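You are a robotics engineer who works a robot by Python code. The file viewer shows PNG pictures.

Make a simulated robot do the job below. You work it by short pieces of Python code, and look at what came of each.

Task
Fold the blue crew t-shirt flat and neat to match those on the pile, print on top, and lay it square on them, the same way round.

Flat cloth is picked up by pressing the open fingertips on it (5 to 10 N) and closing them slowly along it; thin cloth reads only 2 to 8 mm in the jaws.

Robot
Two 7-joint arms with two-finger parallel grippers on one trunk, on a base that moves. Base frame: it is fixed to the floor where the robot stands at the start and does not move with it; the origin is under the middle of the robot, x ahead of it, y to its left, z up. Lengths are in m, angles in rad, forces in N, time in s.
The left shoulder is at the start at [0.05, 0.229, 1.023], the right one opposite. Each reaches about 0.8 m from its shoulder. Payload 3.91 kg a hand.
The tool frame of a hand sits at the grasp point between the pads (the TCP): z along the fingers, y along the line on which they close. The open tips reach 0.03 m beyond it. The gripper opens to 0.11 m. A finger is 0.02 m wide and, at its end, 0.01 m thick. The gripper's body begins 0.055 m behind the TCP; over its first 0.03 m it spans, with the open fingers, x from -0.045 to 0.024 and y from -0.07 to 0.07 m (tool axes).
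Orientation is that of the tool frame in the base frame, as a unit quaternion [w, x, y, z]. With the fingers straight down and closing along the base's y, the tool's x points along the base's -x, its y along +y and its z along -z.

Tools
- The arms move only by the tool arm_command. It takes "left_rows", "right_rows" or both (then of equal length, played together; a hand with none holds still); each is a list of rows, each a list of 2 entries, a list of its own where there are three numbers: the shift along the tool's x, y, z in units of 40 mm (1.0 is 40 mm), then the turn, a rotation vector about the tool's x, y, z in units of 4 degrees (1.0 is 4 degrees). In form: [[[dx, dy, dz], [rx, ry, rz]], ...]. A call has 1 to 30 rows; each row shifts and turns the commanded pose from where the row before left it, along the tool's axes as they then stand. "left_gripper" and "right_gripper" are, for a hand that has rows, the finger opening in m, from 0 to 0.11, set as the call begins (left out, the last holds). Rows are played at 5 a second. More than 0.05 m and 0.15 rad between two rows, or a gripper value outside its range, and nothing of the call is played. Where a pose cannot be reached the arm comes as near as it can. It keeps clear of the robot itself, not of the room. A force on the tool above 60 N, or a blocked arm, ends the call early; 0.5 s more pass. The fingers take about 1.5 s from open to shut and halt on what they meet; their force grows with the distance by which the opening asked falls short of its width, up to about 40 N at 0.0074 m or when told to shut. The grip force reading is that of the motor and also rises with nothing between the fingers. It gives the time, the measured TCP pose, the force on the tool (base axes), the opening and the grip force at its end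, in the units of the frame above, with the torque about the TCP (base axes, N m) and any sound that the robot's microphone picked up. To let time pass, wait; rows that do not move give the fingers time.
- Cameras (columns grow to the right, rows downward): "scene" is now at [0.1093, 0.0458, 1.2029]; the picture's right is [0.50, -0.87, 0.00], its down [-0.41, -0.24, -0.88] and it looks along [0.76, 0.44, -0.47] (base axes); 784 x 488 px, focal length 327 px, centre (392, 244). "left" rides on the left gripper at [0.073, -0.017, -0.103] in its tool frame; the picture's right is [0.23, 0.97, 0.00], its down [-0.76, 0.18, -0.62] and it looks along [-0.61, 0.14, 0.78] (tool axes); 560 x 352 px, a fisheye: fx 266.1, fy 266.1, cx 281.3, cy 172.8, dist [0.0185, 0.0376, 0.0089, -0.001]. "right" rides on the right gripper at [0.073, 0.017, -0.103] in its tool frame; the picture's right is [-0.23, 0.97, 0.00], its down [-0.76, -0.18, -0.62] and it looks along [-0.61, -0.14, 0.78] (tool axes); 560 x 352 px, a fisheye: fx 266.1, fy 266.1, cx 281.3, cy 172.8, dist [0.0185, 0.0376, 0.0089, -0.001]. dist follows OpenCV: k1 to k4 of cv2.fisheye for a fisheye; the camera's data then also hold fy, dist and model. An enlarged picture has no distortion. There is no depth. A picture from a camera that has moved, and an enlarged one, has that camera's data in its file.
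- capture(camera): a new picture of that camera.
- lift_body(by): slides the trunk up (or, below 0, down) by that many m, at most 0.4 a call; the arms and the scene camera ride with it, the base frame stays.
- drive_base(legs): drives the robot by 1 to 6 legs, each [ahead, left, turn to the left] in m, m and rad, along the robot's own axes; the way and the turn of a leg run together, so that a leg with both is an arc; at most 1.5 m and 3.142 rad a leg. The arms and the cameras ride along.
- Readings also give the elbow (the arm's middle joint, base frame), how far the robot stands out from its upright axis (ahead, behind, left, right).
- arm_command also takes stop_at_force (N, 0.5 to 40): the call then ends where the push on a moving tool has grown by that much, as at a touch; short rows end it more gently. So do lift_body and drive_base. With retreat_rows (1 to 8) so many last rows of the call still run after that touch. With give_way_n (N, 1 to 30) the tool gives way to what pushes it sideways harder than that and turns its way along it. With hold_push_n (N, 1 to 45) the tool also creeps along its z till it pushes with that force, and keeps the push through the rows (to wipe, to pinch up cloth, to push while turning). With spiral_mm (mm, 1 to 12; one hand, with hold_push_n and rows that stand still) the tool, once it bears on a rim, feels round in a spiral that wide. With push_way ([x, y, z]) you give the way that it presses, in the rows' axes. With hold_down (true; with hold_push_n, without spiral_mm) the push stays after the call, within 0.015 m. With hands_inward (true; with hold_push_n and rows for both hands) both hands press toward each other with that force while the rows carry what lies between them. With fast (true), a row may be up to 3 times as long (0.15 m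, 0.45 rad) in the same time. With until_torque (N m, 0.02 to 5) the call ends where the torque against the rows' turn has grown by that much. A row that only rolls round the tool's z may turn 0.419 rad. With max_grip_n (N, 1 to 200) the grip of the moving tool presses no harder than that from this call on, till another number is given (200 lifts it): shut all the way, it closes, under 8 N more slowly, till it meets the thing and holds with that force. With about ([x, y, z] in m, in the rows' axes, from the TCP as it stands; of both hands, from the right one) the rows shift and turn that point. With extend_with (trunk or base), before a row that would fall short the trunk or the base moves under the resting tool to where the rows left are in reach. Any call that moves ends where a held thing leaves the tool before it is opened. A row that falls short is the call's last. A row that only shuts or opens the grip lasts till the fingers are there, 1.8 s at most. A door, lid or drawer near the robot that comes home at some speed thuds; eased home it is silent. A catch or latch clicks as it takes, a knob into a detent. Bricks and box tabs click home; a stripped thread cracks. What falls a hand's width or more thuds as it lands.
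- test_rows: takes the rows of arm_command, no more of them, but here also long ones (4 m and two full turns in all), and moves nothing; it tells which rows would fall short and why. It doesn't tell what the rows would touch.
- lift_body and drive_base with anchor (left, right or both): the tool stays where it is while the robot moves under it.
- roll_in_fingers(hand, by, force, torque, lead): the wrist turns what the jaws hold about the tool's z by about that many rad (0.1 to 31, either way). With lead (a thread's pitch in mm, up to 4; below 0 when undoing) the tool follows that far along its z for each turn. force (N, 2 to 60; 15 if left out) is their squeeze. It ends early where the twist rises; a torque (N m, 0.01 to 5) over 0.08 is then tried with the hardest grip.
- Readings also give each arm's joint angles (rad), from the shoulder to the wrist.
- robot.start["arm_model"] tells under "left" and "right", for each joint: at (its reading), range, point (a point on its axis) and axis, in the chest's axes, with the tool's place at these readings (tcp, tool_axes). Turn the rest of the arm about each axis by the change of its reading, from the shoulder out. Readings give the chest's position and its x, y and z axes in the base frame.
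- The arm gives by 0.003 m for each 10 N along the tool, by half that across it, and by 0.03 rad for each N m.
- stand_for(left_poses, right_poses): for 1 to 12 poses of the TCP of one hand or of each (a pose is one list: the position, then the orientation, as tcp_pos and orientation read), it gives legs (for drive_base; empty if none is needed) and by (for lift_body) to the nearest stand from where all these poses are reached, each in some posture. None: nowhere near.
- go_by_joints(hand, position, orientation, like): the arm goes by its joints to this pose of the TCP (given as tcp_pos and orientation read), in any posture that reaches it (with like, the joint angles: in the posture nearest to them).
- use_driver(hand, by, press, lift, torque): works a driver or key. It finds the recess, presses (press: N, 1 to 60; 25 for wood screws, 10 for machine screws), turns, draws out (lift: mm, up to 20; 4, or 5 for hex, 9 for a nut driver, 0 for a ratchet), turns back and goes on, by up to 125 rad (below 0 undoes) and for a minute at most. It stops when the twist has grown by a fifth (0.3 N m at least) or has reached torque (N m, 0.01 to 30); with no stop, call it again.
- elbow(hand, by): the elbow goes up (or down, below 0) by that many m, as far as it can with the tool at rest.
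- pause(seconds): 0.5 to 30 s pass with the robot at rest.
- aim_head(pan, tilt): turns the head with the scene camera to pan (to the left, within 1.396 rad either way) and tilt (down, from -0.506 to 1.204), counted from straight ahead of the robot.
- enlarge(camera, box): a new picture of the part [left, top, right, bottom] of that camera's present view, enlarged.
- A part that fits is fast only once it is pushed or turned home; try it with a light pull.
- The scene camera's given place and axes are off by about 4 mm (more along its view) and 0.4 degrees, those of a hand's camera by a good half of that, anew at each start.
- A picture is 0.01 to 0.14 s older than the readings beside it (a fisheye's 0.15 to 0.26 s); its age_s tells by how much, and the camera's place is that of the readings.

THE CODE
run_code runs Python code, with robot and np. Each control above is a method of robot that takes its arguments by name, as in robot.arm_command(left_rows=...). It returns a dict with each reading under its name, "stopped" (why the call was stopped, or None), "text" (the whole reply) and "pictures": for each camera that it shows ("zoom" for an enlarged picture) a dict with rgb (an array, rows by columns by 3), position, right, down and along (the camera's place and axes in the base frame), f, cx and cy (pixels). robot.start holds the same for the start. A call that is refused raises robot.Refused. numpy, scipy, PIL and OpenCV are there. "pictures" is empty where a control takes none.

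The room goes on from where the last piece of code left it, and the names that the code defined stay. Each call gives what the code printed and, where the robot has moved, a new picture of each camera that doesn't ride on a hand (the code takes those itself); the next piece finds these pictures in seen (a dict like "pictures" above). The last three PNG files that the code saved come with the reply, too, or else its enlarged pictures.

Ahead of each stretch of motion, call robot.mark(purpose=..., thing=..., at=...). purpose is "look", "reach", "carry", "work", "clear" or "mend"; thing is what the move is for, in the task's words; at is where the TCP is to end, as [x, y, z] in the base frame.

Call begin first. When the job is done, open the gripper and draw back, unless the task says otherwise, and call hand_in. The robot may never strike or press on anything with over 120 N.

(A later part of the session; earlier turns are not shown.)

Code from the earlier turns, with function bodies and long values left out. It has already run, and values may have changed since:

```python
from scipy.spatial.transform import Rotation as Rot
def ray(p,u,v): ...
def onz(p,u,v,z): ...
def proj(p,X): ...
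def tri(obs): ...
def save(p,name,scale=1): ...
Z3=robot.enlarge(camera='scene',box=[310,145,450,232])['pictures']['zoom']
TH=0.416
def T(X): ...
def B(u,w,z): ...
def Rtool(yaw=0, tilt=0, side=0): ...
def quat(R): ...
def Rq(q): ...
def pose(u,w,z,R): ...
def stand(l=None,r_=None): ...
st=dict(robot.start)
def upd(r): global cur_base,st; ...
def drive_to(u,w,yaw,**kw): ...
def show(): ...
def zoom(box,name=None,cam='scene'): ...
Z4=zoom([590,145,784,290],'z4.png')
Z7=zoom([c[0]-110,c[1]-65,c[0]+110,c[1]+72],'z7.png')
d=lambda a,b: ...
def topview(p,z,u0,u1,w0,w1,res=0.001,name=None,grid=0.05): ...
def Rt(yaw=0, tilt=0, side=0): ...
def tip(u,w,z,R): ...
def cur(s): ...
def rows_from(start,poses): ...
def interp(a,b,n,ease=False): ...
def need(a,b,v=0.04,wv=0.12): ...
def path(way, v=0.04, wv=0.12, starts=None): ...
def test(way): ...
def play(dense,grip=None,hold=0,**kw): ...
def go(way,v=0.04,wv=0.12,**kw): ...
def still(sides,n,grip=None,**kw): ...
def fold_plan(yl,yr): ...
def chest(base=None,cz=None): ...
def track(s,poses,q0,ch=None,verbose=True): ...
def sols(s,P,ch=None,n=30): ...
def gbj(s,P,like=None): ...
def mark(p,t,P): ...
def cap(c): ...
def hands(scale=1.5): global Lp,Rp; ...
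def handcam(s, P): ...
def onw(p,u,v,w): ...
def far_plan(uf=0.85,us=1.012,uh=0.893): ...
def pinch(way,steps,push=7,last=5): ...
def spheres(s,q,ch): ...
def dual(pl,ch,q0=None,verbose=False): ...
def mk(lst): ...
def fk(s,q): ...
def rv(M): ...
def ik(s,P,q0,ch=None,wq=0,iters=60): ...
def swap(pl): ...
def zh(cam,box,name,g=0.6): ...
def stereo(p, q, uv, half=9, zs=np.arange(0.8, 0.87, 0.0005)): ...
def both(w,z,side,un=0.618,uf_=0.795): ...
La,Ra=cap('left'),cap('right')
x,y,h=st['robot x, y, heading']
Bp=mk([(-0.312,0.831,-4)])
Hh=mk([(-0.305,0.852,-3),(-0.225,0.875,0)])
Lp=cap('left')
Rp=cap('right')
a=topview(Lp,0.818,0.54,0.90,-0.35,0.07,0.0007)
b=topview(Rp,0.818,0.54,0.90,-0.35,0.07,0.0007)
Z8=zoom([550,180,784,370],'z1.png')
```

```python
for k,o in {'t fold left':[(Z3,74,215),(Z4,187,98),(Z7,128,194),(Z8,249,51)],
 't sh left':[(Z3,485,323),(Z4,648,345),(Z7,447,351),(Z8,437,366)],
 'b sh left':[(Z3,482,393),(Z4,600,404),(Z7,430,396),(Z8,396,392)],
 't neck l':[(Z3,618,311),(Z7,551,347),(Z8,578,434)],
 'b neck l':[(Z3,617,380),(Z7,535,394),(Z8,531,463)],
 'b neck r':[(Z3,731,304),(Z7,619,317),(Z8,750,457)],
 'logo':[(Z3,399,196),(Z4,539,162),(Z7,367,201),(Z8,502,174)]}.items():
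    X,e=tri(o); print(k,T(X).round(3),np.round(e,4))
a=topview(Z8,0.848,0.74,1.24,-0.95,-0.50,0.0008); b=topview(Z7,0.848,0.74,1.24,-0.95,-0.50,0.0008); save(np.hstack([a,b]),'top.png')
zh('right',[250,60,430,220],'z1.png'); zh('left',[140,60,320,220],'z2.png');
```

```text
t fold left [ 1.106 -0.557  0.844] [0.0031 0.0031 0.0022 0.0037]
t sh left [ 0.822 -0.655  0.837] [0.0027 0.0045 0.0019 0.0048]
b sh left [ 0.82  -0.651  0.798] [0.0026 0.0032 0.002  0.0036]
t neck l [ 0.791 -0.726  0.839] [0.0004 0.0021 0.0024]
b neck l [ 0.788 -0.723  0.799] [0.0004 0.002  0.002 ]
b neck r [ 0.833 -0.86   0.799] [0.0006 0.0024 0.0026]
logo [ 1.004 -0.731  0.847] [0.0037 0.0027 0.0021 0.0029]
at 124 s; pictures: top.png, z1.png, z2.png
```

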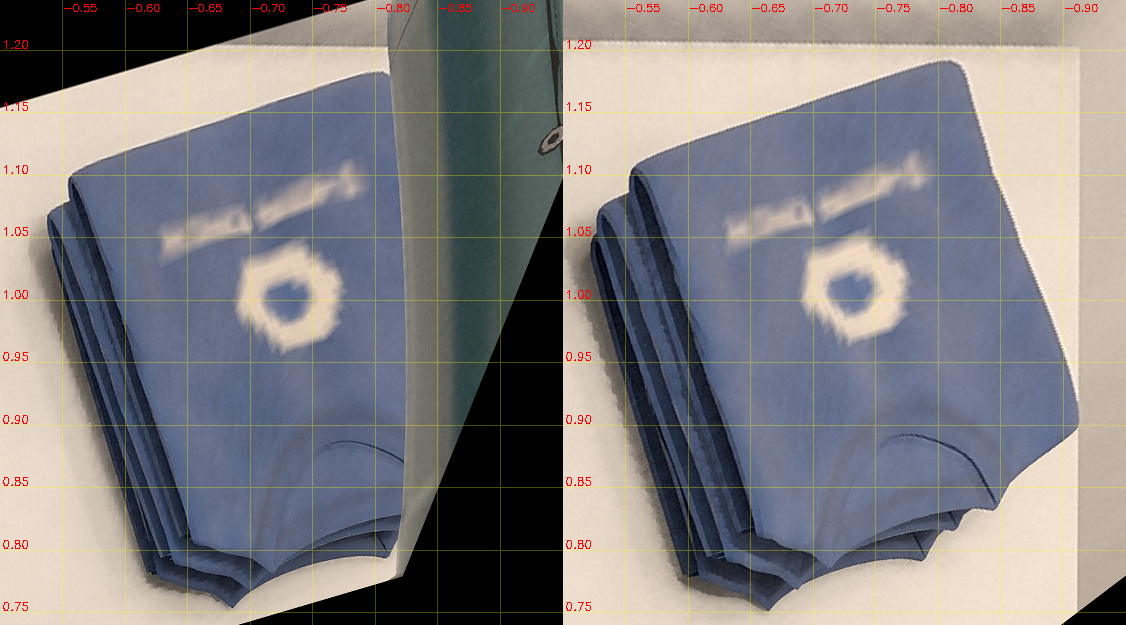

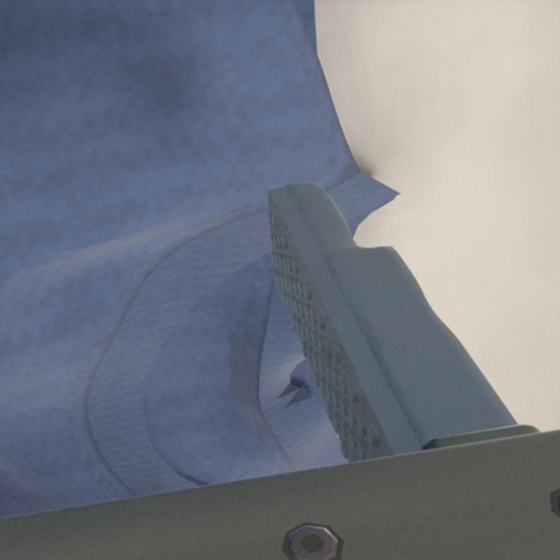

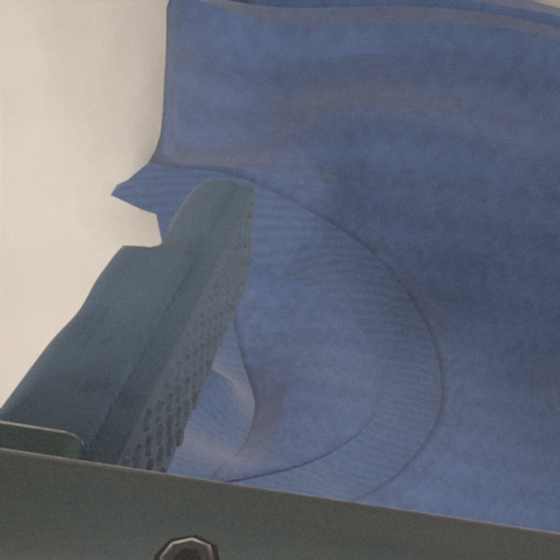

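```python
PA=17.8; F0=np.array([1.145,-0.686]); e1=np.array([np.cos(np.radians(PA)),np.sin(np.radians(PA))]); e2=np.array([-e1[1],e1[0]])
def Rp_(yaw,tilt): return Rot.from_euler('z',np.radians(PA)).as_matrix()@Rt(yaw,tilt)
HQ=0.0935
def onpile(p,z,tilt,q=0.0):
    a=F0+p*e1+(q+HQ)*e2; b=F0+p*e1+(q-HQ)*e2
    return tip(a[0],a[1],z,Rp_(-90,tilt)),tip(b[0],b[1],z,Rp_(90,tilt))
def mkp(lst):
    ps=[onpile(*a) for a in lst]; return {'left':[p[0] for p in ps],'right':[p[1] for p in ps]}
lay=mkp([(-0.2,1.14,30),(0.0,1.14,65),(0.0,1.09,65),(-0.07,1.04,45),(-0.16,0.96,20),(-0.235,0.89,-8),(-0.235,0.86,0),(-0.27,0.86,0)])
P7=lambda P:list(map(float,P[0]))+list(map(float,quat(P[1])))
print(st['stands out'])
for idx in ([2],[5],[2,5],[6],[2,6]):
    print(idx,stand([P7(lay['left'][i]) for i in idx],[P7(lay['right'][i]) for i in idx]))
c1=handcam('left',(B(0.5739,0.2222,0.8602),Rt(-90)))
for v in [(318,45),(280,28),(240,32),(300,160)]:
    print(v,[(T(onz(c1,v[0]/1.5,v[1]/1.5,z))[:2]-[0.251,-0.029]).round(2) for z in(0.05,0.15,0.3)])
qn={'left':[1.4,0.3,-1.7,1.2,1.4,-1.2,-0.8],'right':[1.4,0.3,-1.7,1.2,-1.5,1.2,2.0]}
for b in [(0.37,-0.6,0),(0.38,-0.6,0),(0.38,-0.63,0),(0.38,-0.66,0),(0.39,-0.6,-5),(0.38,-0.66,5)]:
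    print(b,np.round(dual(lay,chest(b),qn)[:3],3))
```

```text
[0.56, 0.3, 0.36, 0.38]
[2] None
[5] None
[2, 5] None
[6] (array([ 0.744, -1.319]), np.float64(52.5), -0.1)
[2, 6] None
(318, 45) [array([0.11, 0.15]), array([0.13, 0.17]), array([0.16, 0.2 ])]
(280, 28) [array([0.02, 0.18]), array([0.05, 0.2 ]), array([0.1 , 0.22])]
(240, 32) [array([-0.08,  0.16]), array([-0.04,  0.18]), array([0.03, 0.21])]
(300, 160) [array([ 0.1 , -0.14]), array([ 0.12, -0.09]), array([ 0.15, -0.01])]
(0.37, -0.6, 0) [0.    0.24  0.091]
(0.38, -0.6, 0) [0.    0.28  0.091]
(0.38, -0.63, 0) [0.    0.39  0.091]
(0.38, -0.66, 0) [0.    0.41  0.091]
(0.39, -0.6, -5) [0.    0.38  0.091]
(0.38, -0.66, 5) [0.    0.33  0.091]
at 124 s; pictures: scene
```

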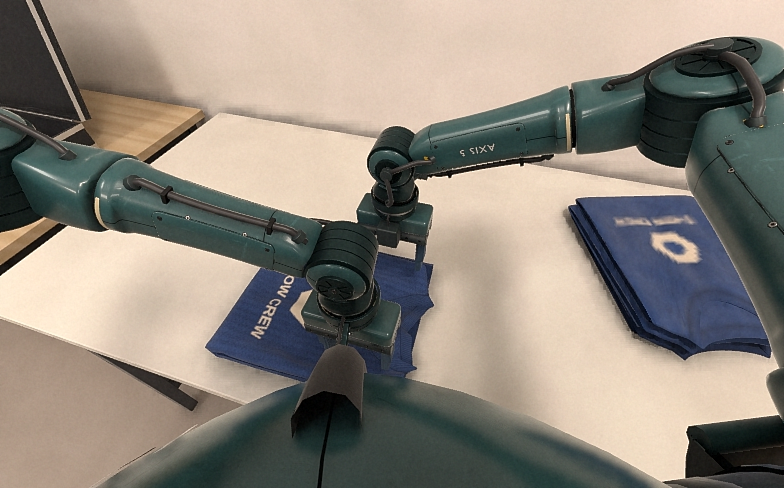

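```python
seen_=set()
for uu in (0.85,0.9,0.95,1.0):
    for ww in (-0.75,-0.85,-0.95,-1.05):
        a=stand(None,[pose(uu,ww,0.88,Rt(-90))]); b=stand([pose(uu,ww+0.25,0.88,Rt(-90))],None)
        for s_ in (a,b):
            if s_: seen_.add((tuple(map(float,s_[0])),float(s_[1]),s_[2]))
for s_ in sorted(seen_,key=lambda a:a[0][1]): print(s_)
```

```text
((0.744, -1.319), 22.5, 0.0)
((0.318, -0.683), 22.5, 0.0)
((0.318, -0.683), 22.5, -0.1)
((0.318, -0.683), -37.5, -0.1)
((0.318, -0.683), 37.5, -0.1)
((0.318, -0.683), -37.5, 0.0)
((0.318, -0.683), 37.5, 0.0)
((0.29, -0.614), 52.5, -0.1)
((0.29, -0.614), -67.5, -0.1)
((0.29, -0.614), -37.5, 0.0)
((0.359, -0.585), -7.5, 0.0)
((0.33, -0.516), -7.5, -0.1)
((0.33, -0.516), 22.5, 0.0)
((0.33, -0.516), 22.5, -0.1)
((0.301, -0.447), -67.5, 0.0)
((0.273, -0.378), -67.5, 0.0)
((0.342, -0.349), 22.5, 0.0)
((0.342, -0.349), 22.5, -0.1)
at 124 s; pictures: scene
```

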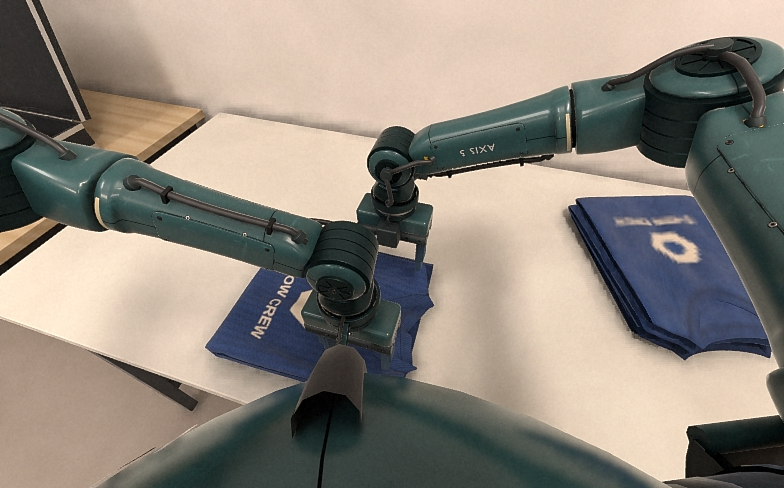

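```python
def two(u,w,z,psi,tilt,hq=None):
    hq=hq or HQ; M=Rot.from_euler('z',np.radians(psi)).as_matrix(); n=np.array([-np.sin(np.radians(psi)),np.cos(np.radians(psi))])
    return tip(u+hq*n[0],w+hq*n[1],z,M@Rt(-90,tilt)),tip(u-hq*n[0],w-hq*n[1],z,M@Rt(90,tilt))
def mk2(lst):
    ps=[two(*a) for a in lst]; return {'left':[p[0] for p in ps],'right':[p[1] for p in ps]}
G=mk2([(0.7115,-0.219,0.835,90,0.4),(0.7115,-0.219,0.815,90,0.4)])
print([np.degrees(Rot.from_matrix(cur(s)[1].T@G[s][0][1]).magnitude()) for s in G])
mark('reach','collar end of the folded blue t-shirt',G['left'][-1])
go(G,v=0.015,grip={'left':0.072,'right':0.072})
r=still(['left','right'],6,hold_push_n=10); show()
for s in('left','right'): print(s,T(st[s+'_wrist_torque']).round(3))
hands()
```

```text
[np.float64(0.5720881274610368), np.float64(0.5699388911096473)]
base [ 0.342 -0.349] 22.5 chest z 1.1837 stopped None t 127.2
left tcp [ 0.6179 -0.2197  0.8409] z [ 0.01  0.   -1.  ] y [-0.  1.  0.] F [0.4 0.8 8.6] open 0.072 gf 0.1 
    q [1.47, 0.26, -2.004, 1.993, 1.269, -1.204, 1.429] elbow [0.56 0.05 1.15]
right tcp [ 0.8052 -0.2181  0.839 ] z [ 0.    0.01 -1.  ] y [ 0.   -1.   -0.01] F [-0.9 -0.5  9.5] open 0.0725 gf 0.1 
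    q [1.545, 0.255, -2.049, 1.419, -1.517, 1.075, 1.539] elbow [ 0.78 -0.49  1.17]
left [0.009 0.094 0.01 ]
right [0.092 0.036 0.01 ]
at 127 s; pictures: scene, l.png, r.png
```

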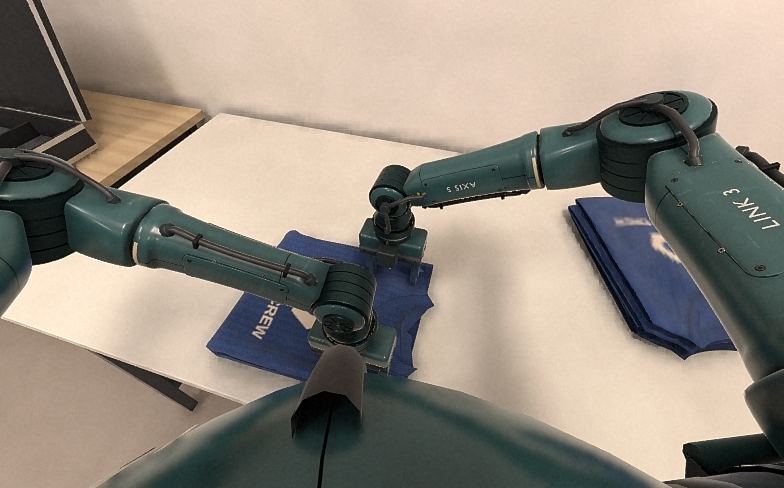

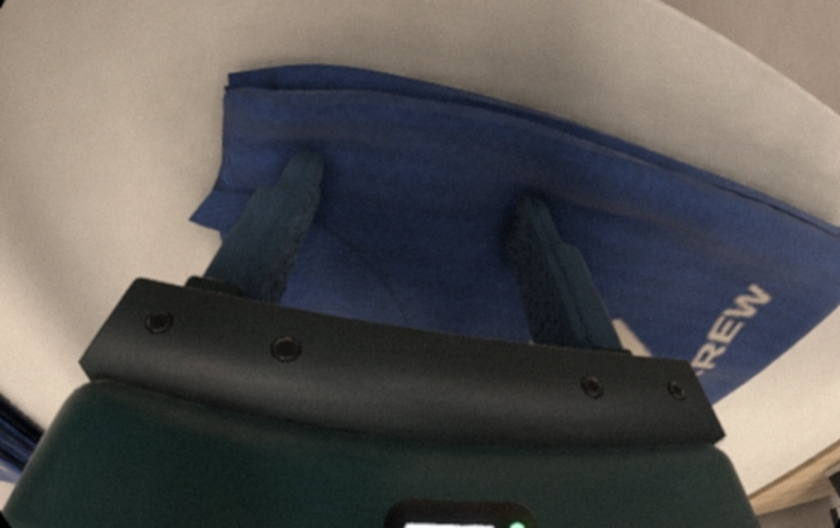

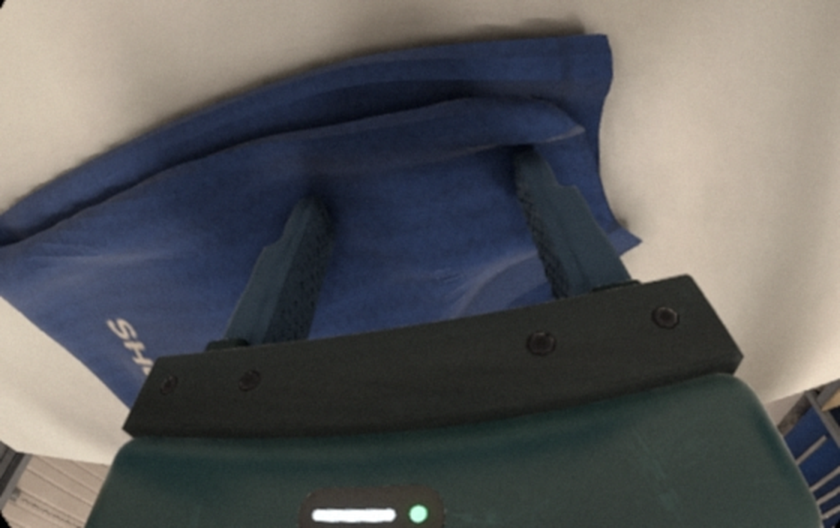

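```python
for g in (0.058,0.044,0.03): still(['left','right'],1,grip={'left':g,'right':g},hold_push_n=9)
show(); hands()
a=topview(Lp,0.81,0.54,0.90,-0.35,0.07,0.0007); b=topview(Rp,0.81,0.54,0.90,-0.35,0.07,0.0007)
save(np.hstack([a,b]),'top.png')
```

```text
STOPPED stopped in row 1 (left hand): the held thing left the tool; the commanded pose is now the measured one
base [ 0.342 -0.349] 22.5 chest z 1.1832 stopped stopped in row 1 (left hand): the held thing left the tool; the commanded pose is now the measured one t 130.8
left tcp [ 0.6192 -0.2199  0.8434] z [ 0.02  0.   -1.  ] y [-0.  1.  0.] F [0.5 0.3 4.8] open 0.0286 gf 2.6 
    q [1.475, 0.264, -1.998, 2.004, 1.262, -1.21, 1.436] elbow [0.56 0.05 1.15]
right tcp [ 0.8058 -0.2167  0.841 ] z [ 0.    0.01 -1.  ] y [ 0.   -1.   -0.01] F [-1.   0.4  4.2] open 0.0291 gf 2.7 
    q [1.55, 0.251, -2.047, 1.419, -1.517, 1.08, 1.545] elbow [ 0.78 -0.49  1.17]
at 131 s; pictures: scene, l.png, r.png, top.png
```

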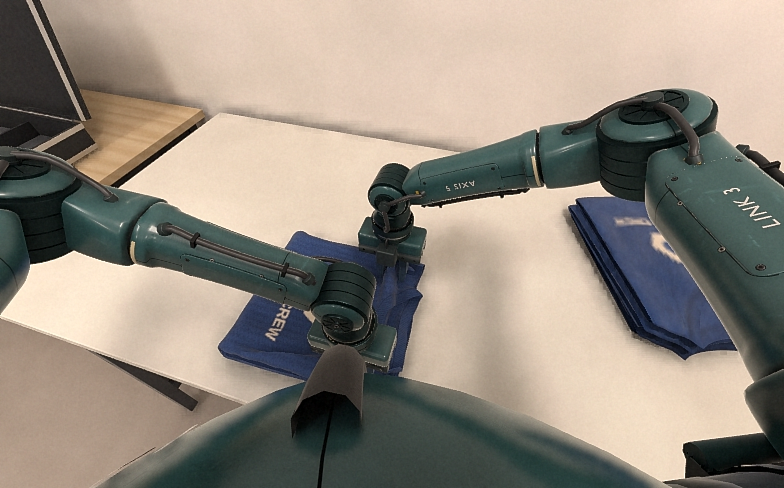

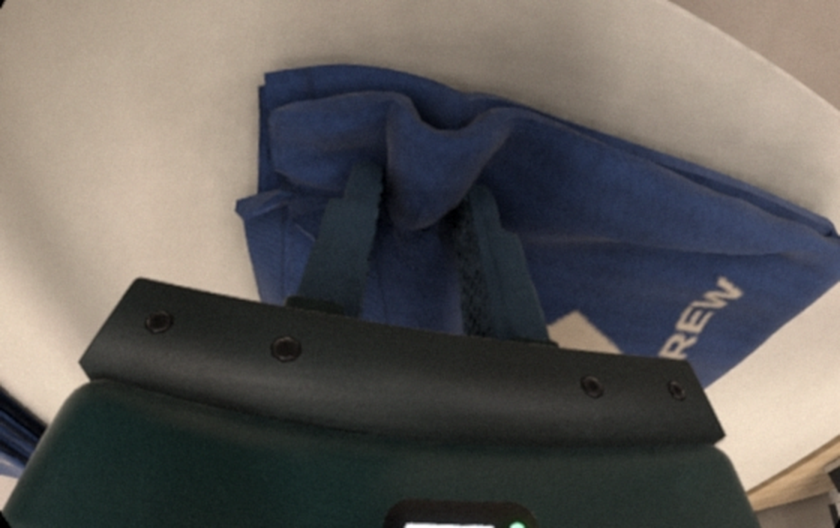

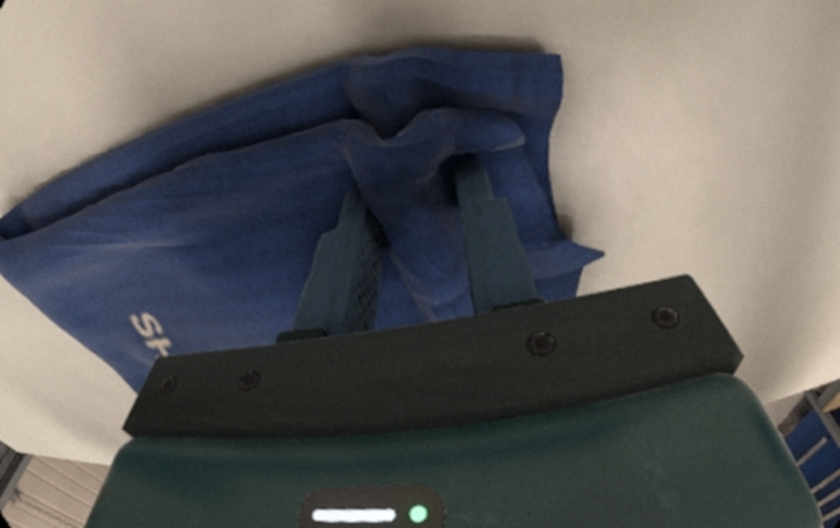

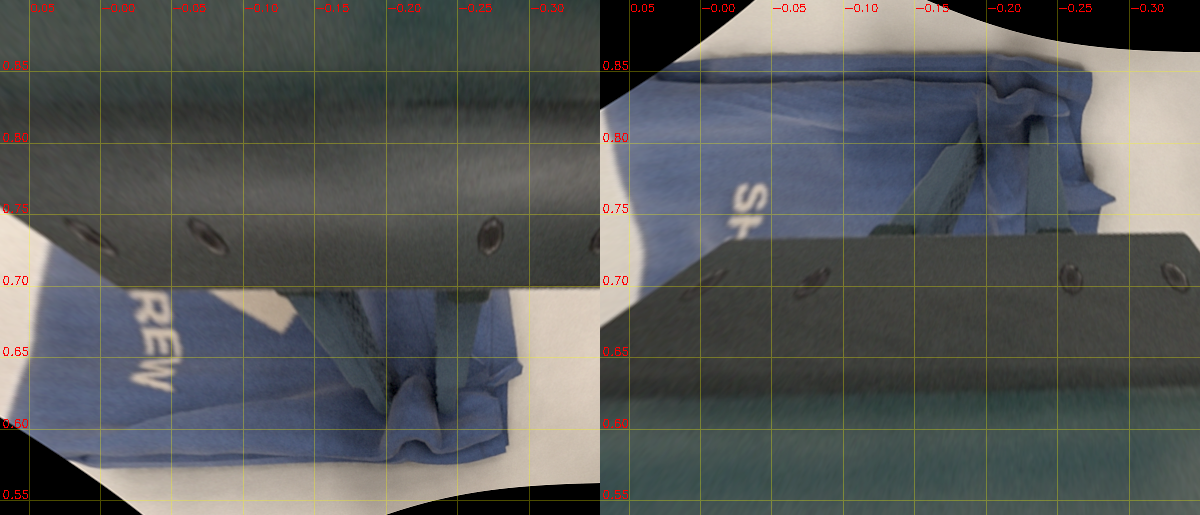

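```python
still(['left','right'],3,hold_push_n=9)
still(['left','right'],1,grip={'left':0.02,'right':0.02},hold_push_n=9)
still(['left','right'],3,grip={'left':0.0,'right':0.0},hold_push_n=8)
show(); hands()
a=topview(Lp,0.81,0.54,0.90,-0.35,0.07,0.0007); b=topview(Rp,0.81,0.54,0.90,-0.35,0.07,0.0007)
save(np.hstack([a,b]),'top.png')
```

```text
base [ 0.342 -0.349] 22.5 chest z 1.1835 stopped None t 134.2
left tcp [ 0.6194 -0.2204  0.8445] z [ 0.02  0.   -1.  ] y [-0.  1.  0.] F [2.1 0.2 7.6] open 0.012 gf 37.2 
    q [1.473, 0.267, -1.997, 2.007, 1.255, -1.208, 1.438] elbow [0.56 0.05 1.15]
right tcp [ 0.8058 -0.2164  0.84  ] z [ 0.    0.01 -1.  ] y [-0.   -1.   -0.01] F [-0.8 -1.   9.7] open 0.012 gf 39.4 
    q [1.545, 0.25, -2.046, 1.412, -1.515, 1.082, 1.541] elbow [ 0.78 -0.48  1.17]
at 134 s; pictures: scene, l.png, r.png, top.png
```

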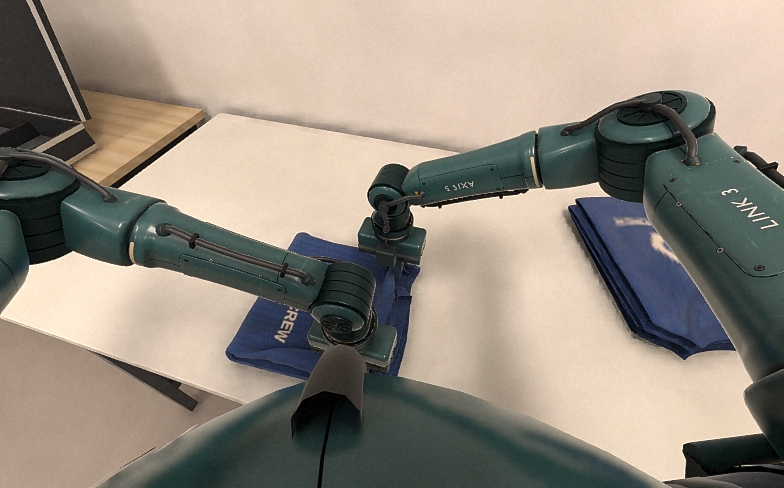

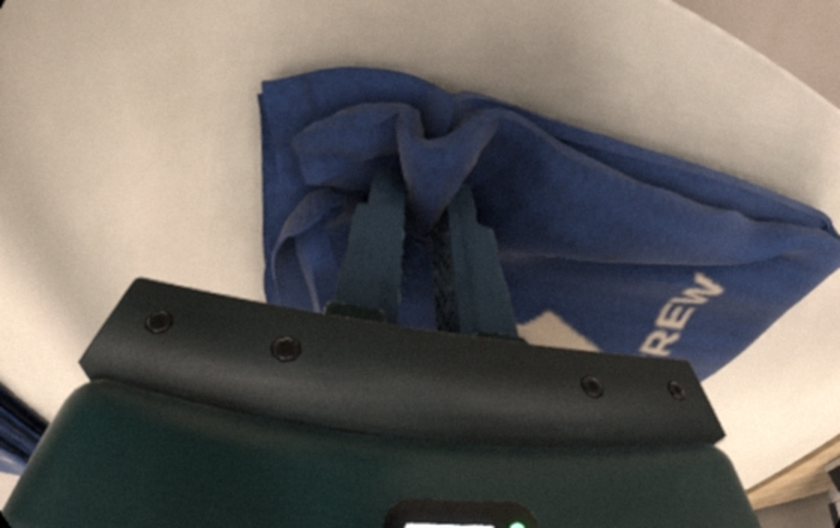

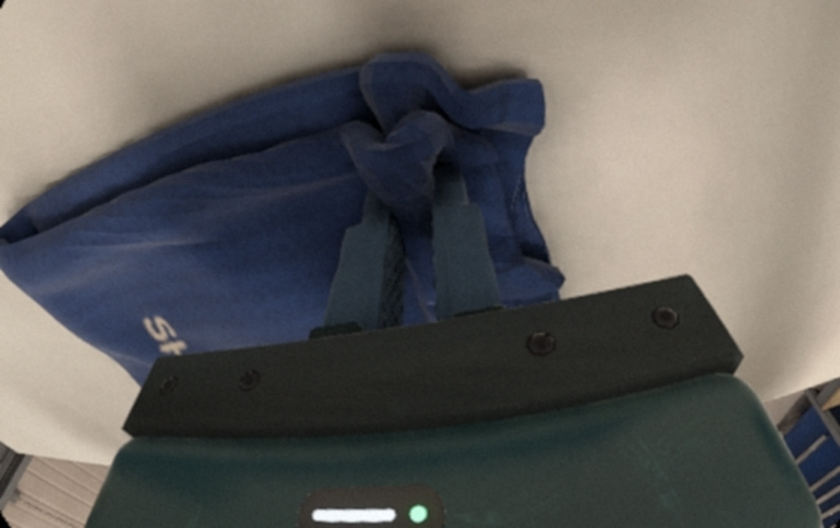

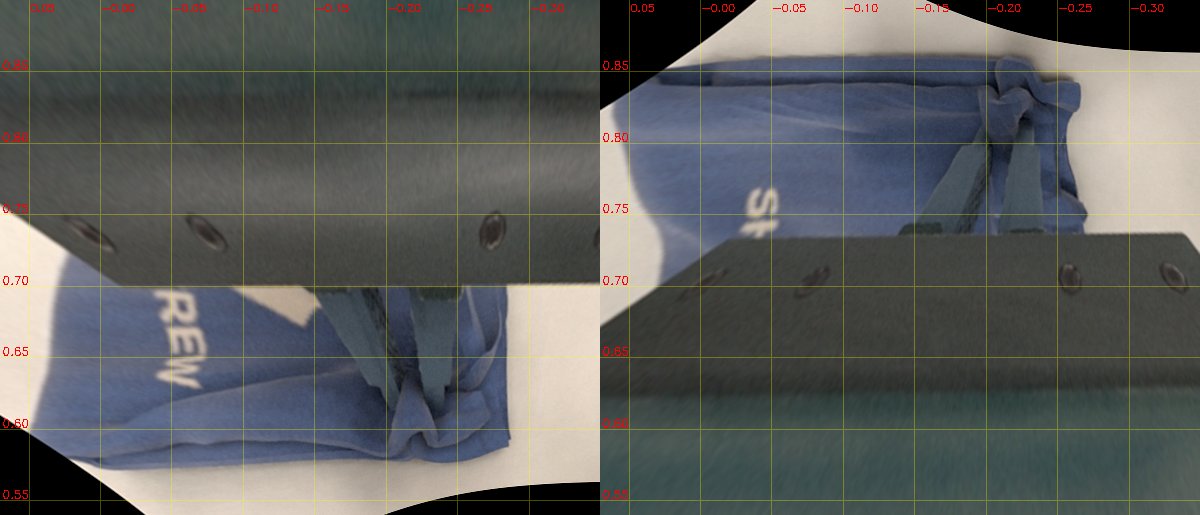

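```python
HQ=0.0925
G=mk2([(0.7125,-0.2185,0.83,90,0),(0.7125,-0.212,0.88,90,0)])
mark('carry','folded blue t-shirt',onpile(-0.235,0.86,0)[0])
go(G,v=0.012)
show(); hands(); Zs=zoom([190,200,480,400],'z1.png')
```

```text
base [ 0.342 -0.349] 22.5 chest z 1.1832 stopped None t 136.2
left tcp [ 0.6206 -0.2119  0.9063] z [-0.01  0.01 -1.  ] y [-0.    1.    0.01] F [ 1.2  0.2 -0.7] open 0.0112 gf 32.5 
    q [1.581, 0.319, -1.883, 2.075, 1.433, -1.304, 1.388] elbow [0.55 0.07 1.18]
right tcp [ 0.8048 -0.2124  0.906 ] z [ 0.  0. -1.] y [-0. -1. -0.] F [-0.5  0.4 -0.7] open 0.012 gf 38.9 
    q [1.663, 0.278, -1.981, 1.491, -1.447, 1.194, 1.559] elbow [ 0.78 -0.49  1.2 ]
at 137 s; pictures: scene, l.png, r.png, z1.png
```

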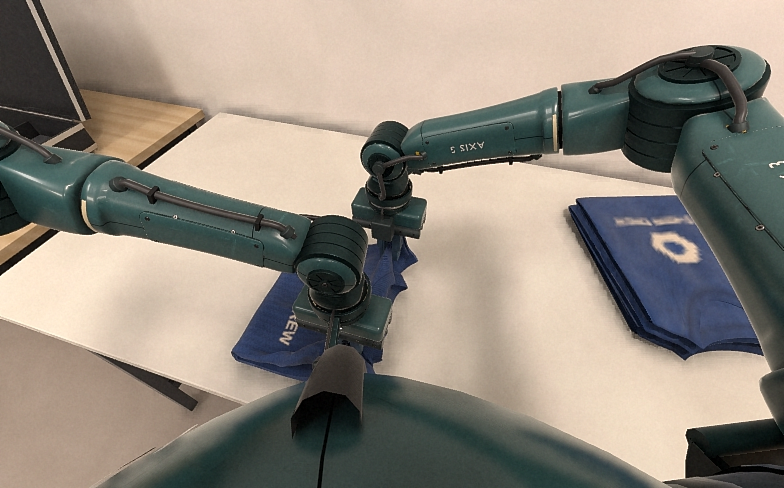

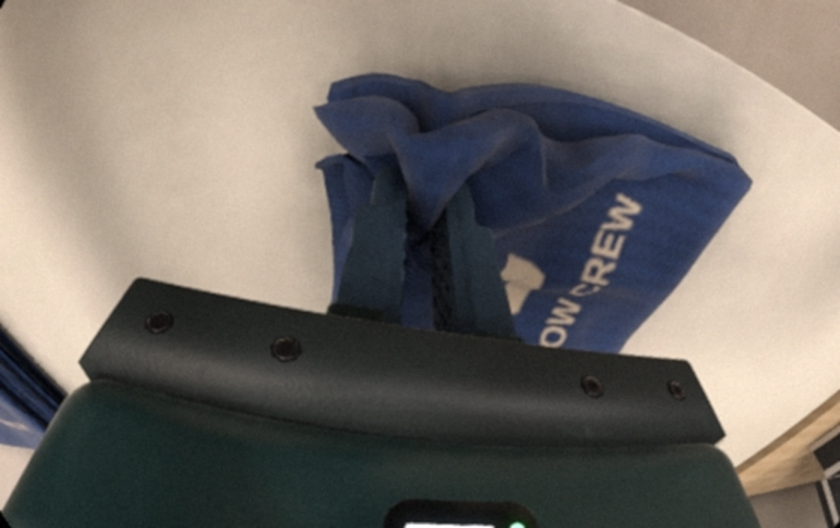

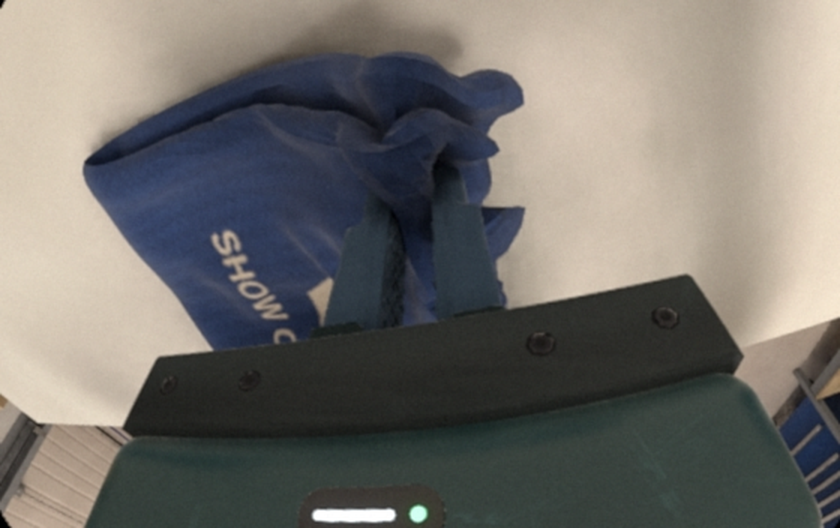

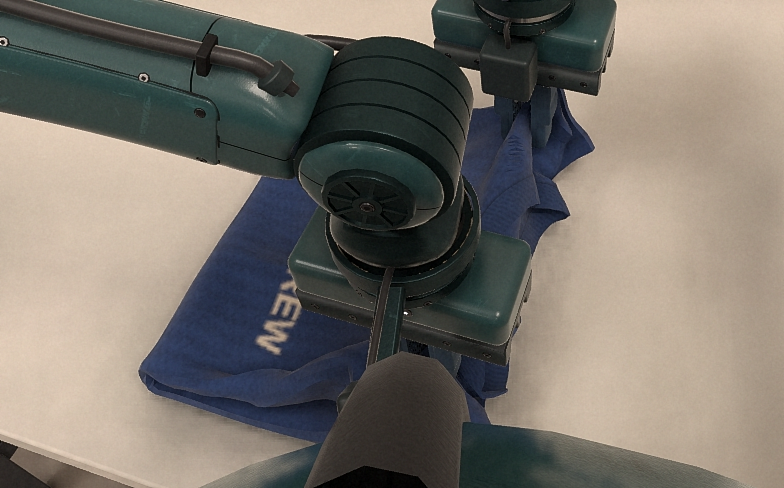

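```python
print(proj(Lp,B(0.588,-0.286,0.806))*1.5, proj(Zs,B(0.588,-0.286,0.806)))
for a_,b_ in [((331,83),(491,424)),((315,108),(507,394)),((331,83),(507,394)),((316,165),(507,394))]:
    X,e=tri([(Lp,a_[0]/1.5,a_[1]/1.5),(Zs,*b_)]); print(a_,b_,T(X).round(3),np.round(e,4))
zh('left',[190,30,400,220],'z1.png'); zh('scene',[320,300,420,390],'z2.png')
```

```text
[[290.56319892  48.49071542]] [[546.99319768 491.91713894]]
(331, 83) (491, 424) [ 0.586 -0.251  0.886] [0.0049 0.0049]
(315, 108) (507, 394) [ 0.6   -0.255  0.887] [0.0092 0.0092]
(331, 83) (507, 394) [ 0.592 -0.253  0.896] [0.0138 0.0138]
(316, 165) (507, 394) [ 0.614 -0.253  0.876] [0.0009 0.0009]
at 137 s; pictures: z1.png, z2.png
```

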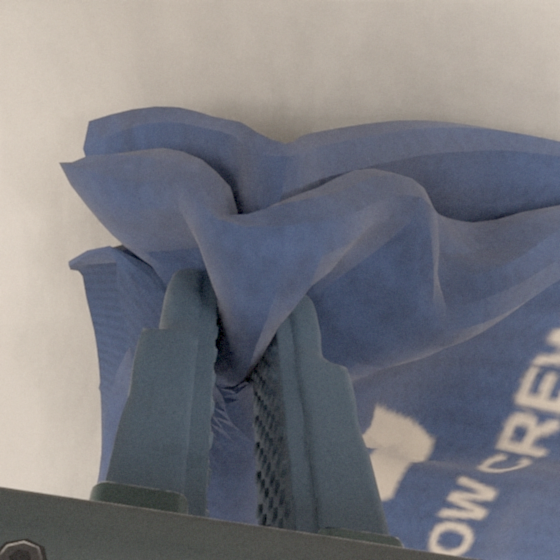

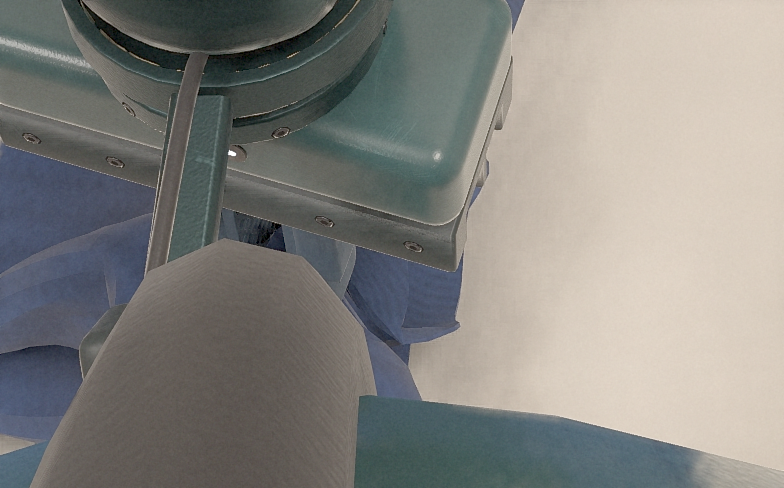

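```python
G=mk2([(0.7125,-0.19,0.95,90,0),(0.7125,-0.17,1.01,88,0)])
go(G,v=0.025)
show(); hands(); Zs=zoom([190,150,520,400],'z1.png')
```

```text
base [ 0.342 -0.349] 22.5 chest z 1.1859 stopped None t 139.0
left tcp [ 0.6203 -0.1666  1.0395] z [-0.01 -0.   -1.  ] y [ 0.03  1.   -0.  ] F [ 1.2 -0.2 -0.9] open 0.0112 gf 32.7 
    q [1.813, 0.522, -1.66, 2.149, 1.775, -1.485, 1.192] elbow [0.5  0.11 1.25]
right tcp [ 0.8052 -0.1737  1.039 ] z [-0.   -0.01 -1.  ] y [-0.03 -1.    0.01] F [-0.6  0.5 -0.7] open 0.012 gf 38.7 
    q [1.85, 0.187, -1.838, 1.358, -1.253, 1.435, 1.529] elbow [ 0.77 -0.47  1.27]
at 139 s; pictures: scene, l.png, r.png, z1.png
```

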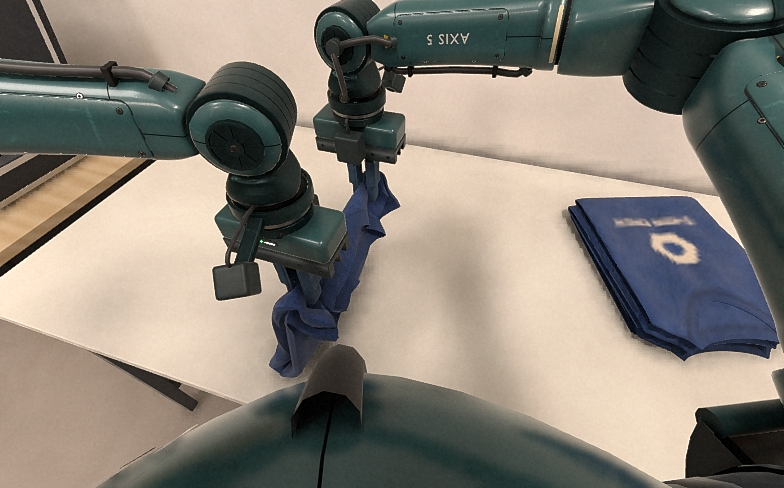

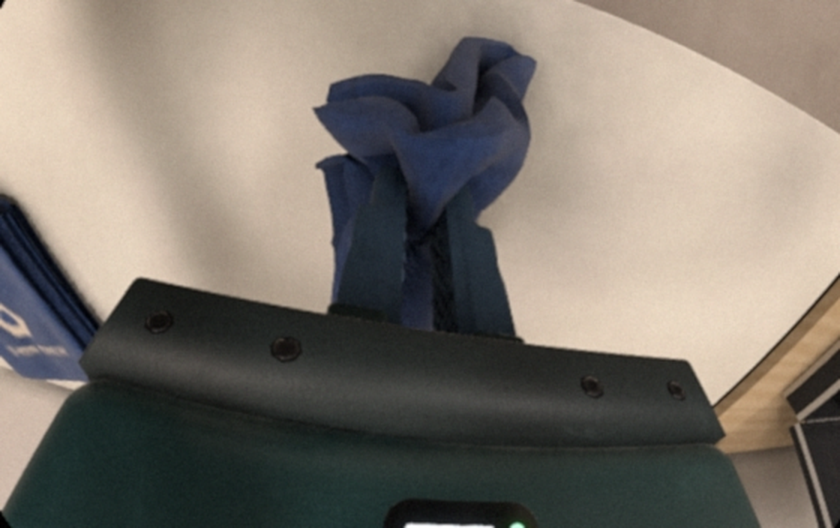

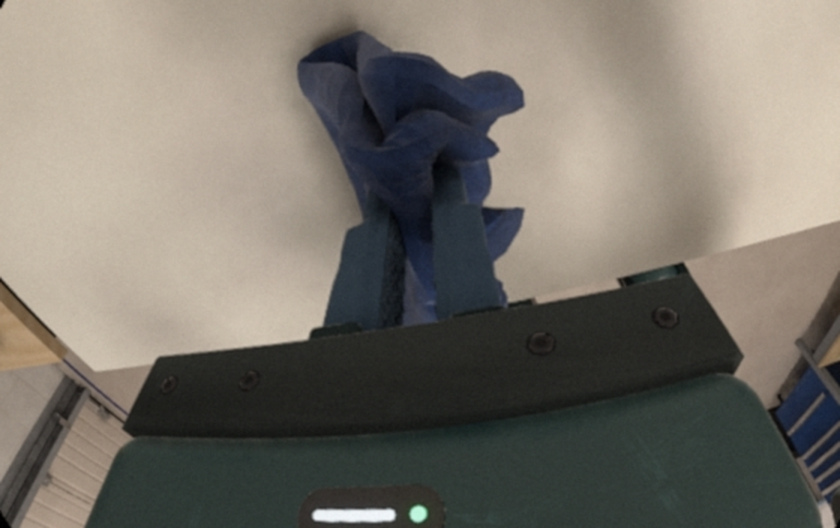

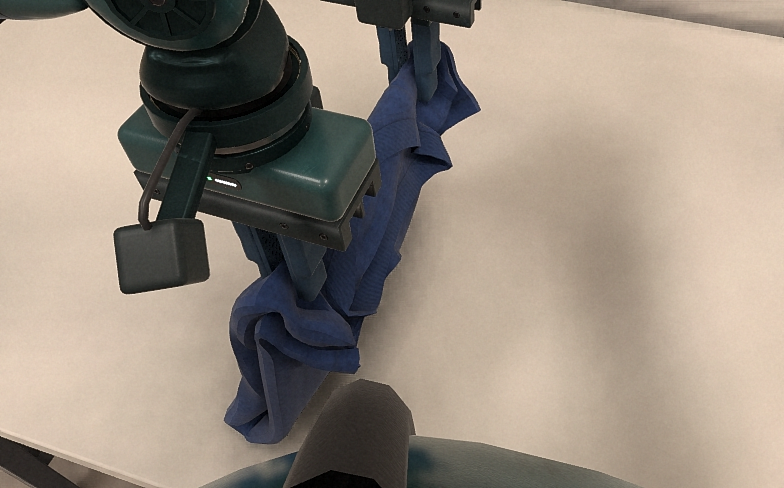

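```python
x,y,h=st['robot x, y, heading']; b=T([x,y,0]); yw=np.degrees(h-TH)
rel=np.array([0.52,-0.12]); c=b[:2]+Rot.from_euler('z',np.radians(yw)).as_matrix()[:2,:2]@rel; print(c)
G=mk2([(0.725,-0.175,1.075,84,3),(0.78,-0.21,1.13,68,14),(c[0],c[1],1.14,PA+yw,30)])
r=test(G)
print(dual(G,chest(),verbose=True)[:3])
```

```text
[ 0.86830687 -0.26056608]
every row is in reach
0 [ 2.    0.46 -1.63  2.04  1.94 -1.56  1.06] 0.0 [0.5  0.09 1.3 ] | [ 1.94  0.27 -1.76  1.37 -1.21  1.51  1.56] 0.0 [ 0.76 -0.49  1.29] clear 0.089
1 [ 2.16  0.25 -1.69  1.76  1.95 -1.66  0.68] 0.0 [0.51 0.03 1.35] | [ 2.    0.54 -1.69  1.5  -1.25  1.46  1.74] 0.0 [ 0.76 -0.58  1.3 ] clear 0.089
2 [ 2.11  0.06 -1.73  1.52  1.6  -1.57  0.15] 0.0 [ 0.55 -0.02  1.34] | [ 1.97  0.88 -1.63  1.76 -1.56  1.33  2.16] 0.0 [ 0.74 -0.68  1.27] clear 0.089
(np.float64(0.0), np.float64(0.35), np.float64(0.089))
at 139 s; pictures: scene
```

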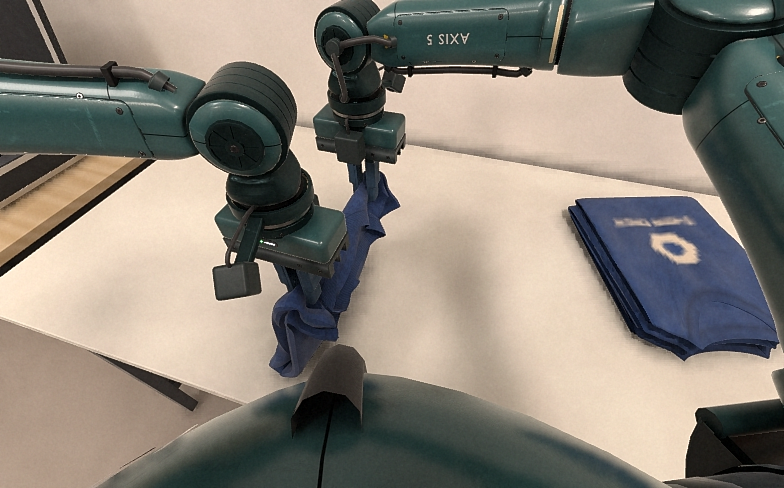

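```python
def dense2(keys,step=0.025,astep=4):
    out=[]
    for a,b in zip(keys[:-1],keys[1:]):
        a=np.array(a,float);b=np.array(b,float); n=int(np.ceil(max(np.linalg.norm((b-a)[:3])/step,np.abs((b-a)[3:]).max()/astep)))
        out+=[tuple(a+(b-a)*(i+1)/n) for i in range(n)]
    return mk2(out)
K=[(0.7125,-0.17,1.01,88,0),(0.725,-0.175,1.075,84,3),(0.78,-0.21,1.13,68,14),(c[0],c[1],1.14,PA+yw,30)]
play(dense2(K))
show(); hands(); S=cap('scene')
```

```text
base [ 0.342 -0.349] 22.5 chest z 1.1837 stopped None t 142.6
left tcp [ 0.7978 -0.2004  1.1664] z [ 0.38  0.32 -0.87] y [0.66 0.56 0.5 ] F [ 1.1 -0.6 -0.8] open 0.0101 gf 28.8 
    q [2.03, 0.077, -1.628, 1.522, 1.51, -1.663, 0.148] elbow [ 0.56 -0.01  1.32]
right tcp [ 0.9174 -0.3407  1.1658] z [ 0.38  0.32 -0.87] y [-0.66 -0.57 -0.5 ] F [-1.   1.  -1.7] open 0.0118 gf 37.6 
    q [2.119, 0.855, -1.831, 1.742, -1.468, 1.227, 2.143] elbow [ 0.73 -0.68  1.29]
at 144 s; pictures: scene, l.png, r.png
```

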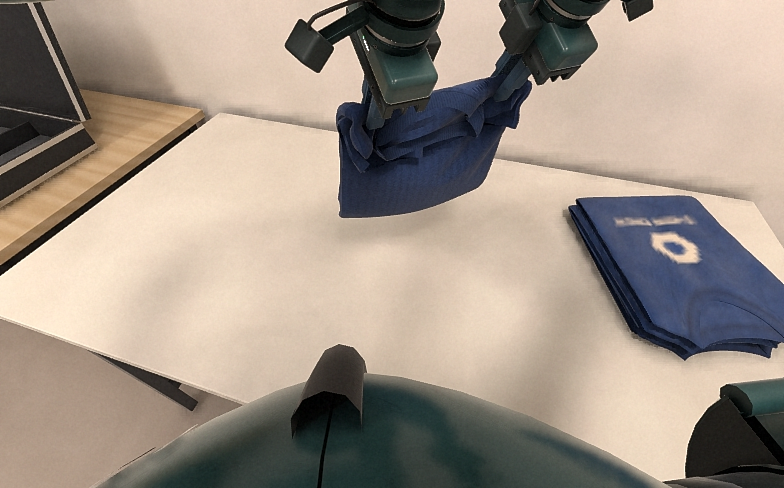

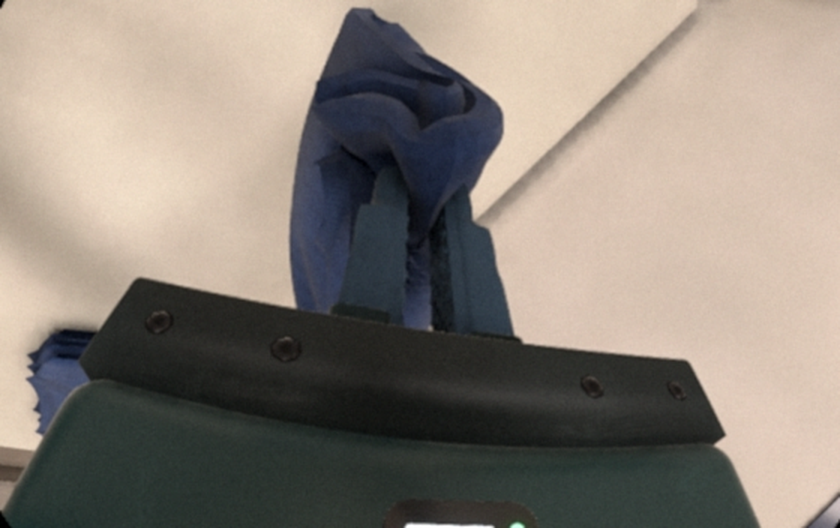

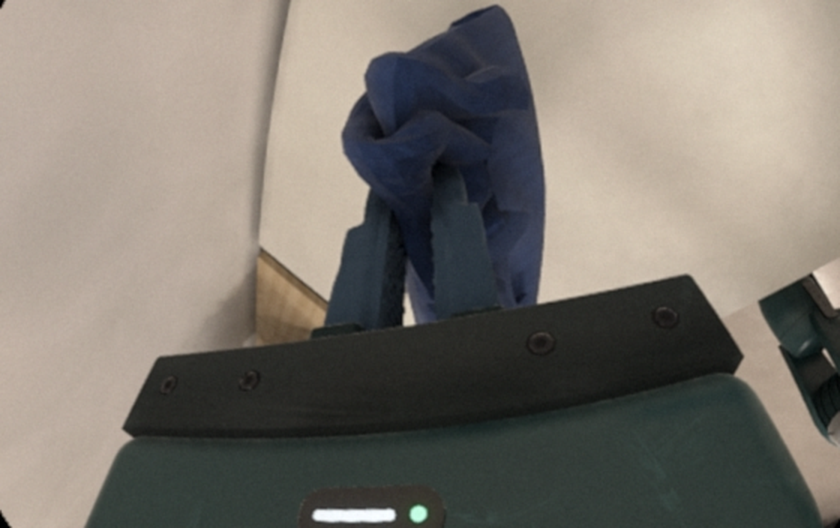

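```python
bl,e1_=tri([(S,340,217),(Lp,360/1.5,8/1.5)]); br,e2_=tri([(S,480,187),(Rp,500/1.5,5/1.5)])
print(T(bl).round(3),T(br).round(3),np.round(e1_+e2_,4))
if min(bl[2],br[2])>0.865:
    drive_to(0.37,-0.605,0)
    upd(robot.aim_head(pan=-0.2,tilt=0.65))
    show(); hands(); S=cap('scene')
```

```text
[ 0.811 -0.122  0.941] [ 0.988 -0.34   0.919] [0.0047 0.0047 0.0006 0.0006]
base [ 0.367 -0.616] -0.3 chest z 1.1839 stopped None t 148.8
left tcp [ 0.8464 -0.6464  1.1666] z [ 0.48  0.15 -0.87] y [0.83 0.26 0.5 ] F [ 0.5 -1.  -0.7] open 0.0098 gf 27.8 
    q [2.03, 0.077, -1.627, 1.522, 1.511, -1.665, 0.152] elbow [ 0.7  -0.38  1.32]
right tcp [ 0.9034 -0.8213  1.1656] z [ 0.48  0.16 -0.86] y [-0.82 -0.26 -0.5 ] F [-0.6  1.2 -1.6] open 0.0115 gf 36.9 
    q [2.119, 0.86, -1.831, 1.752, -1.477, 1.218, 2.154] elbow [ 0.6  -1.06  1.29]
at 149 s; pictures: scene, l.png, r.png
```

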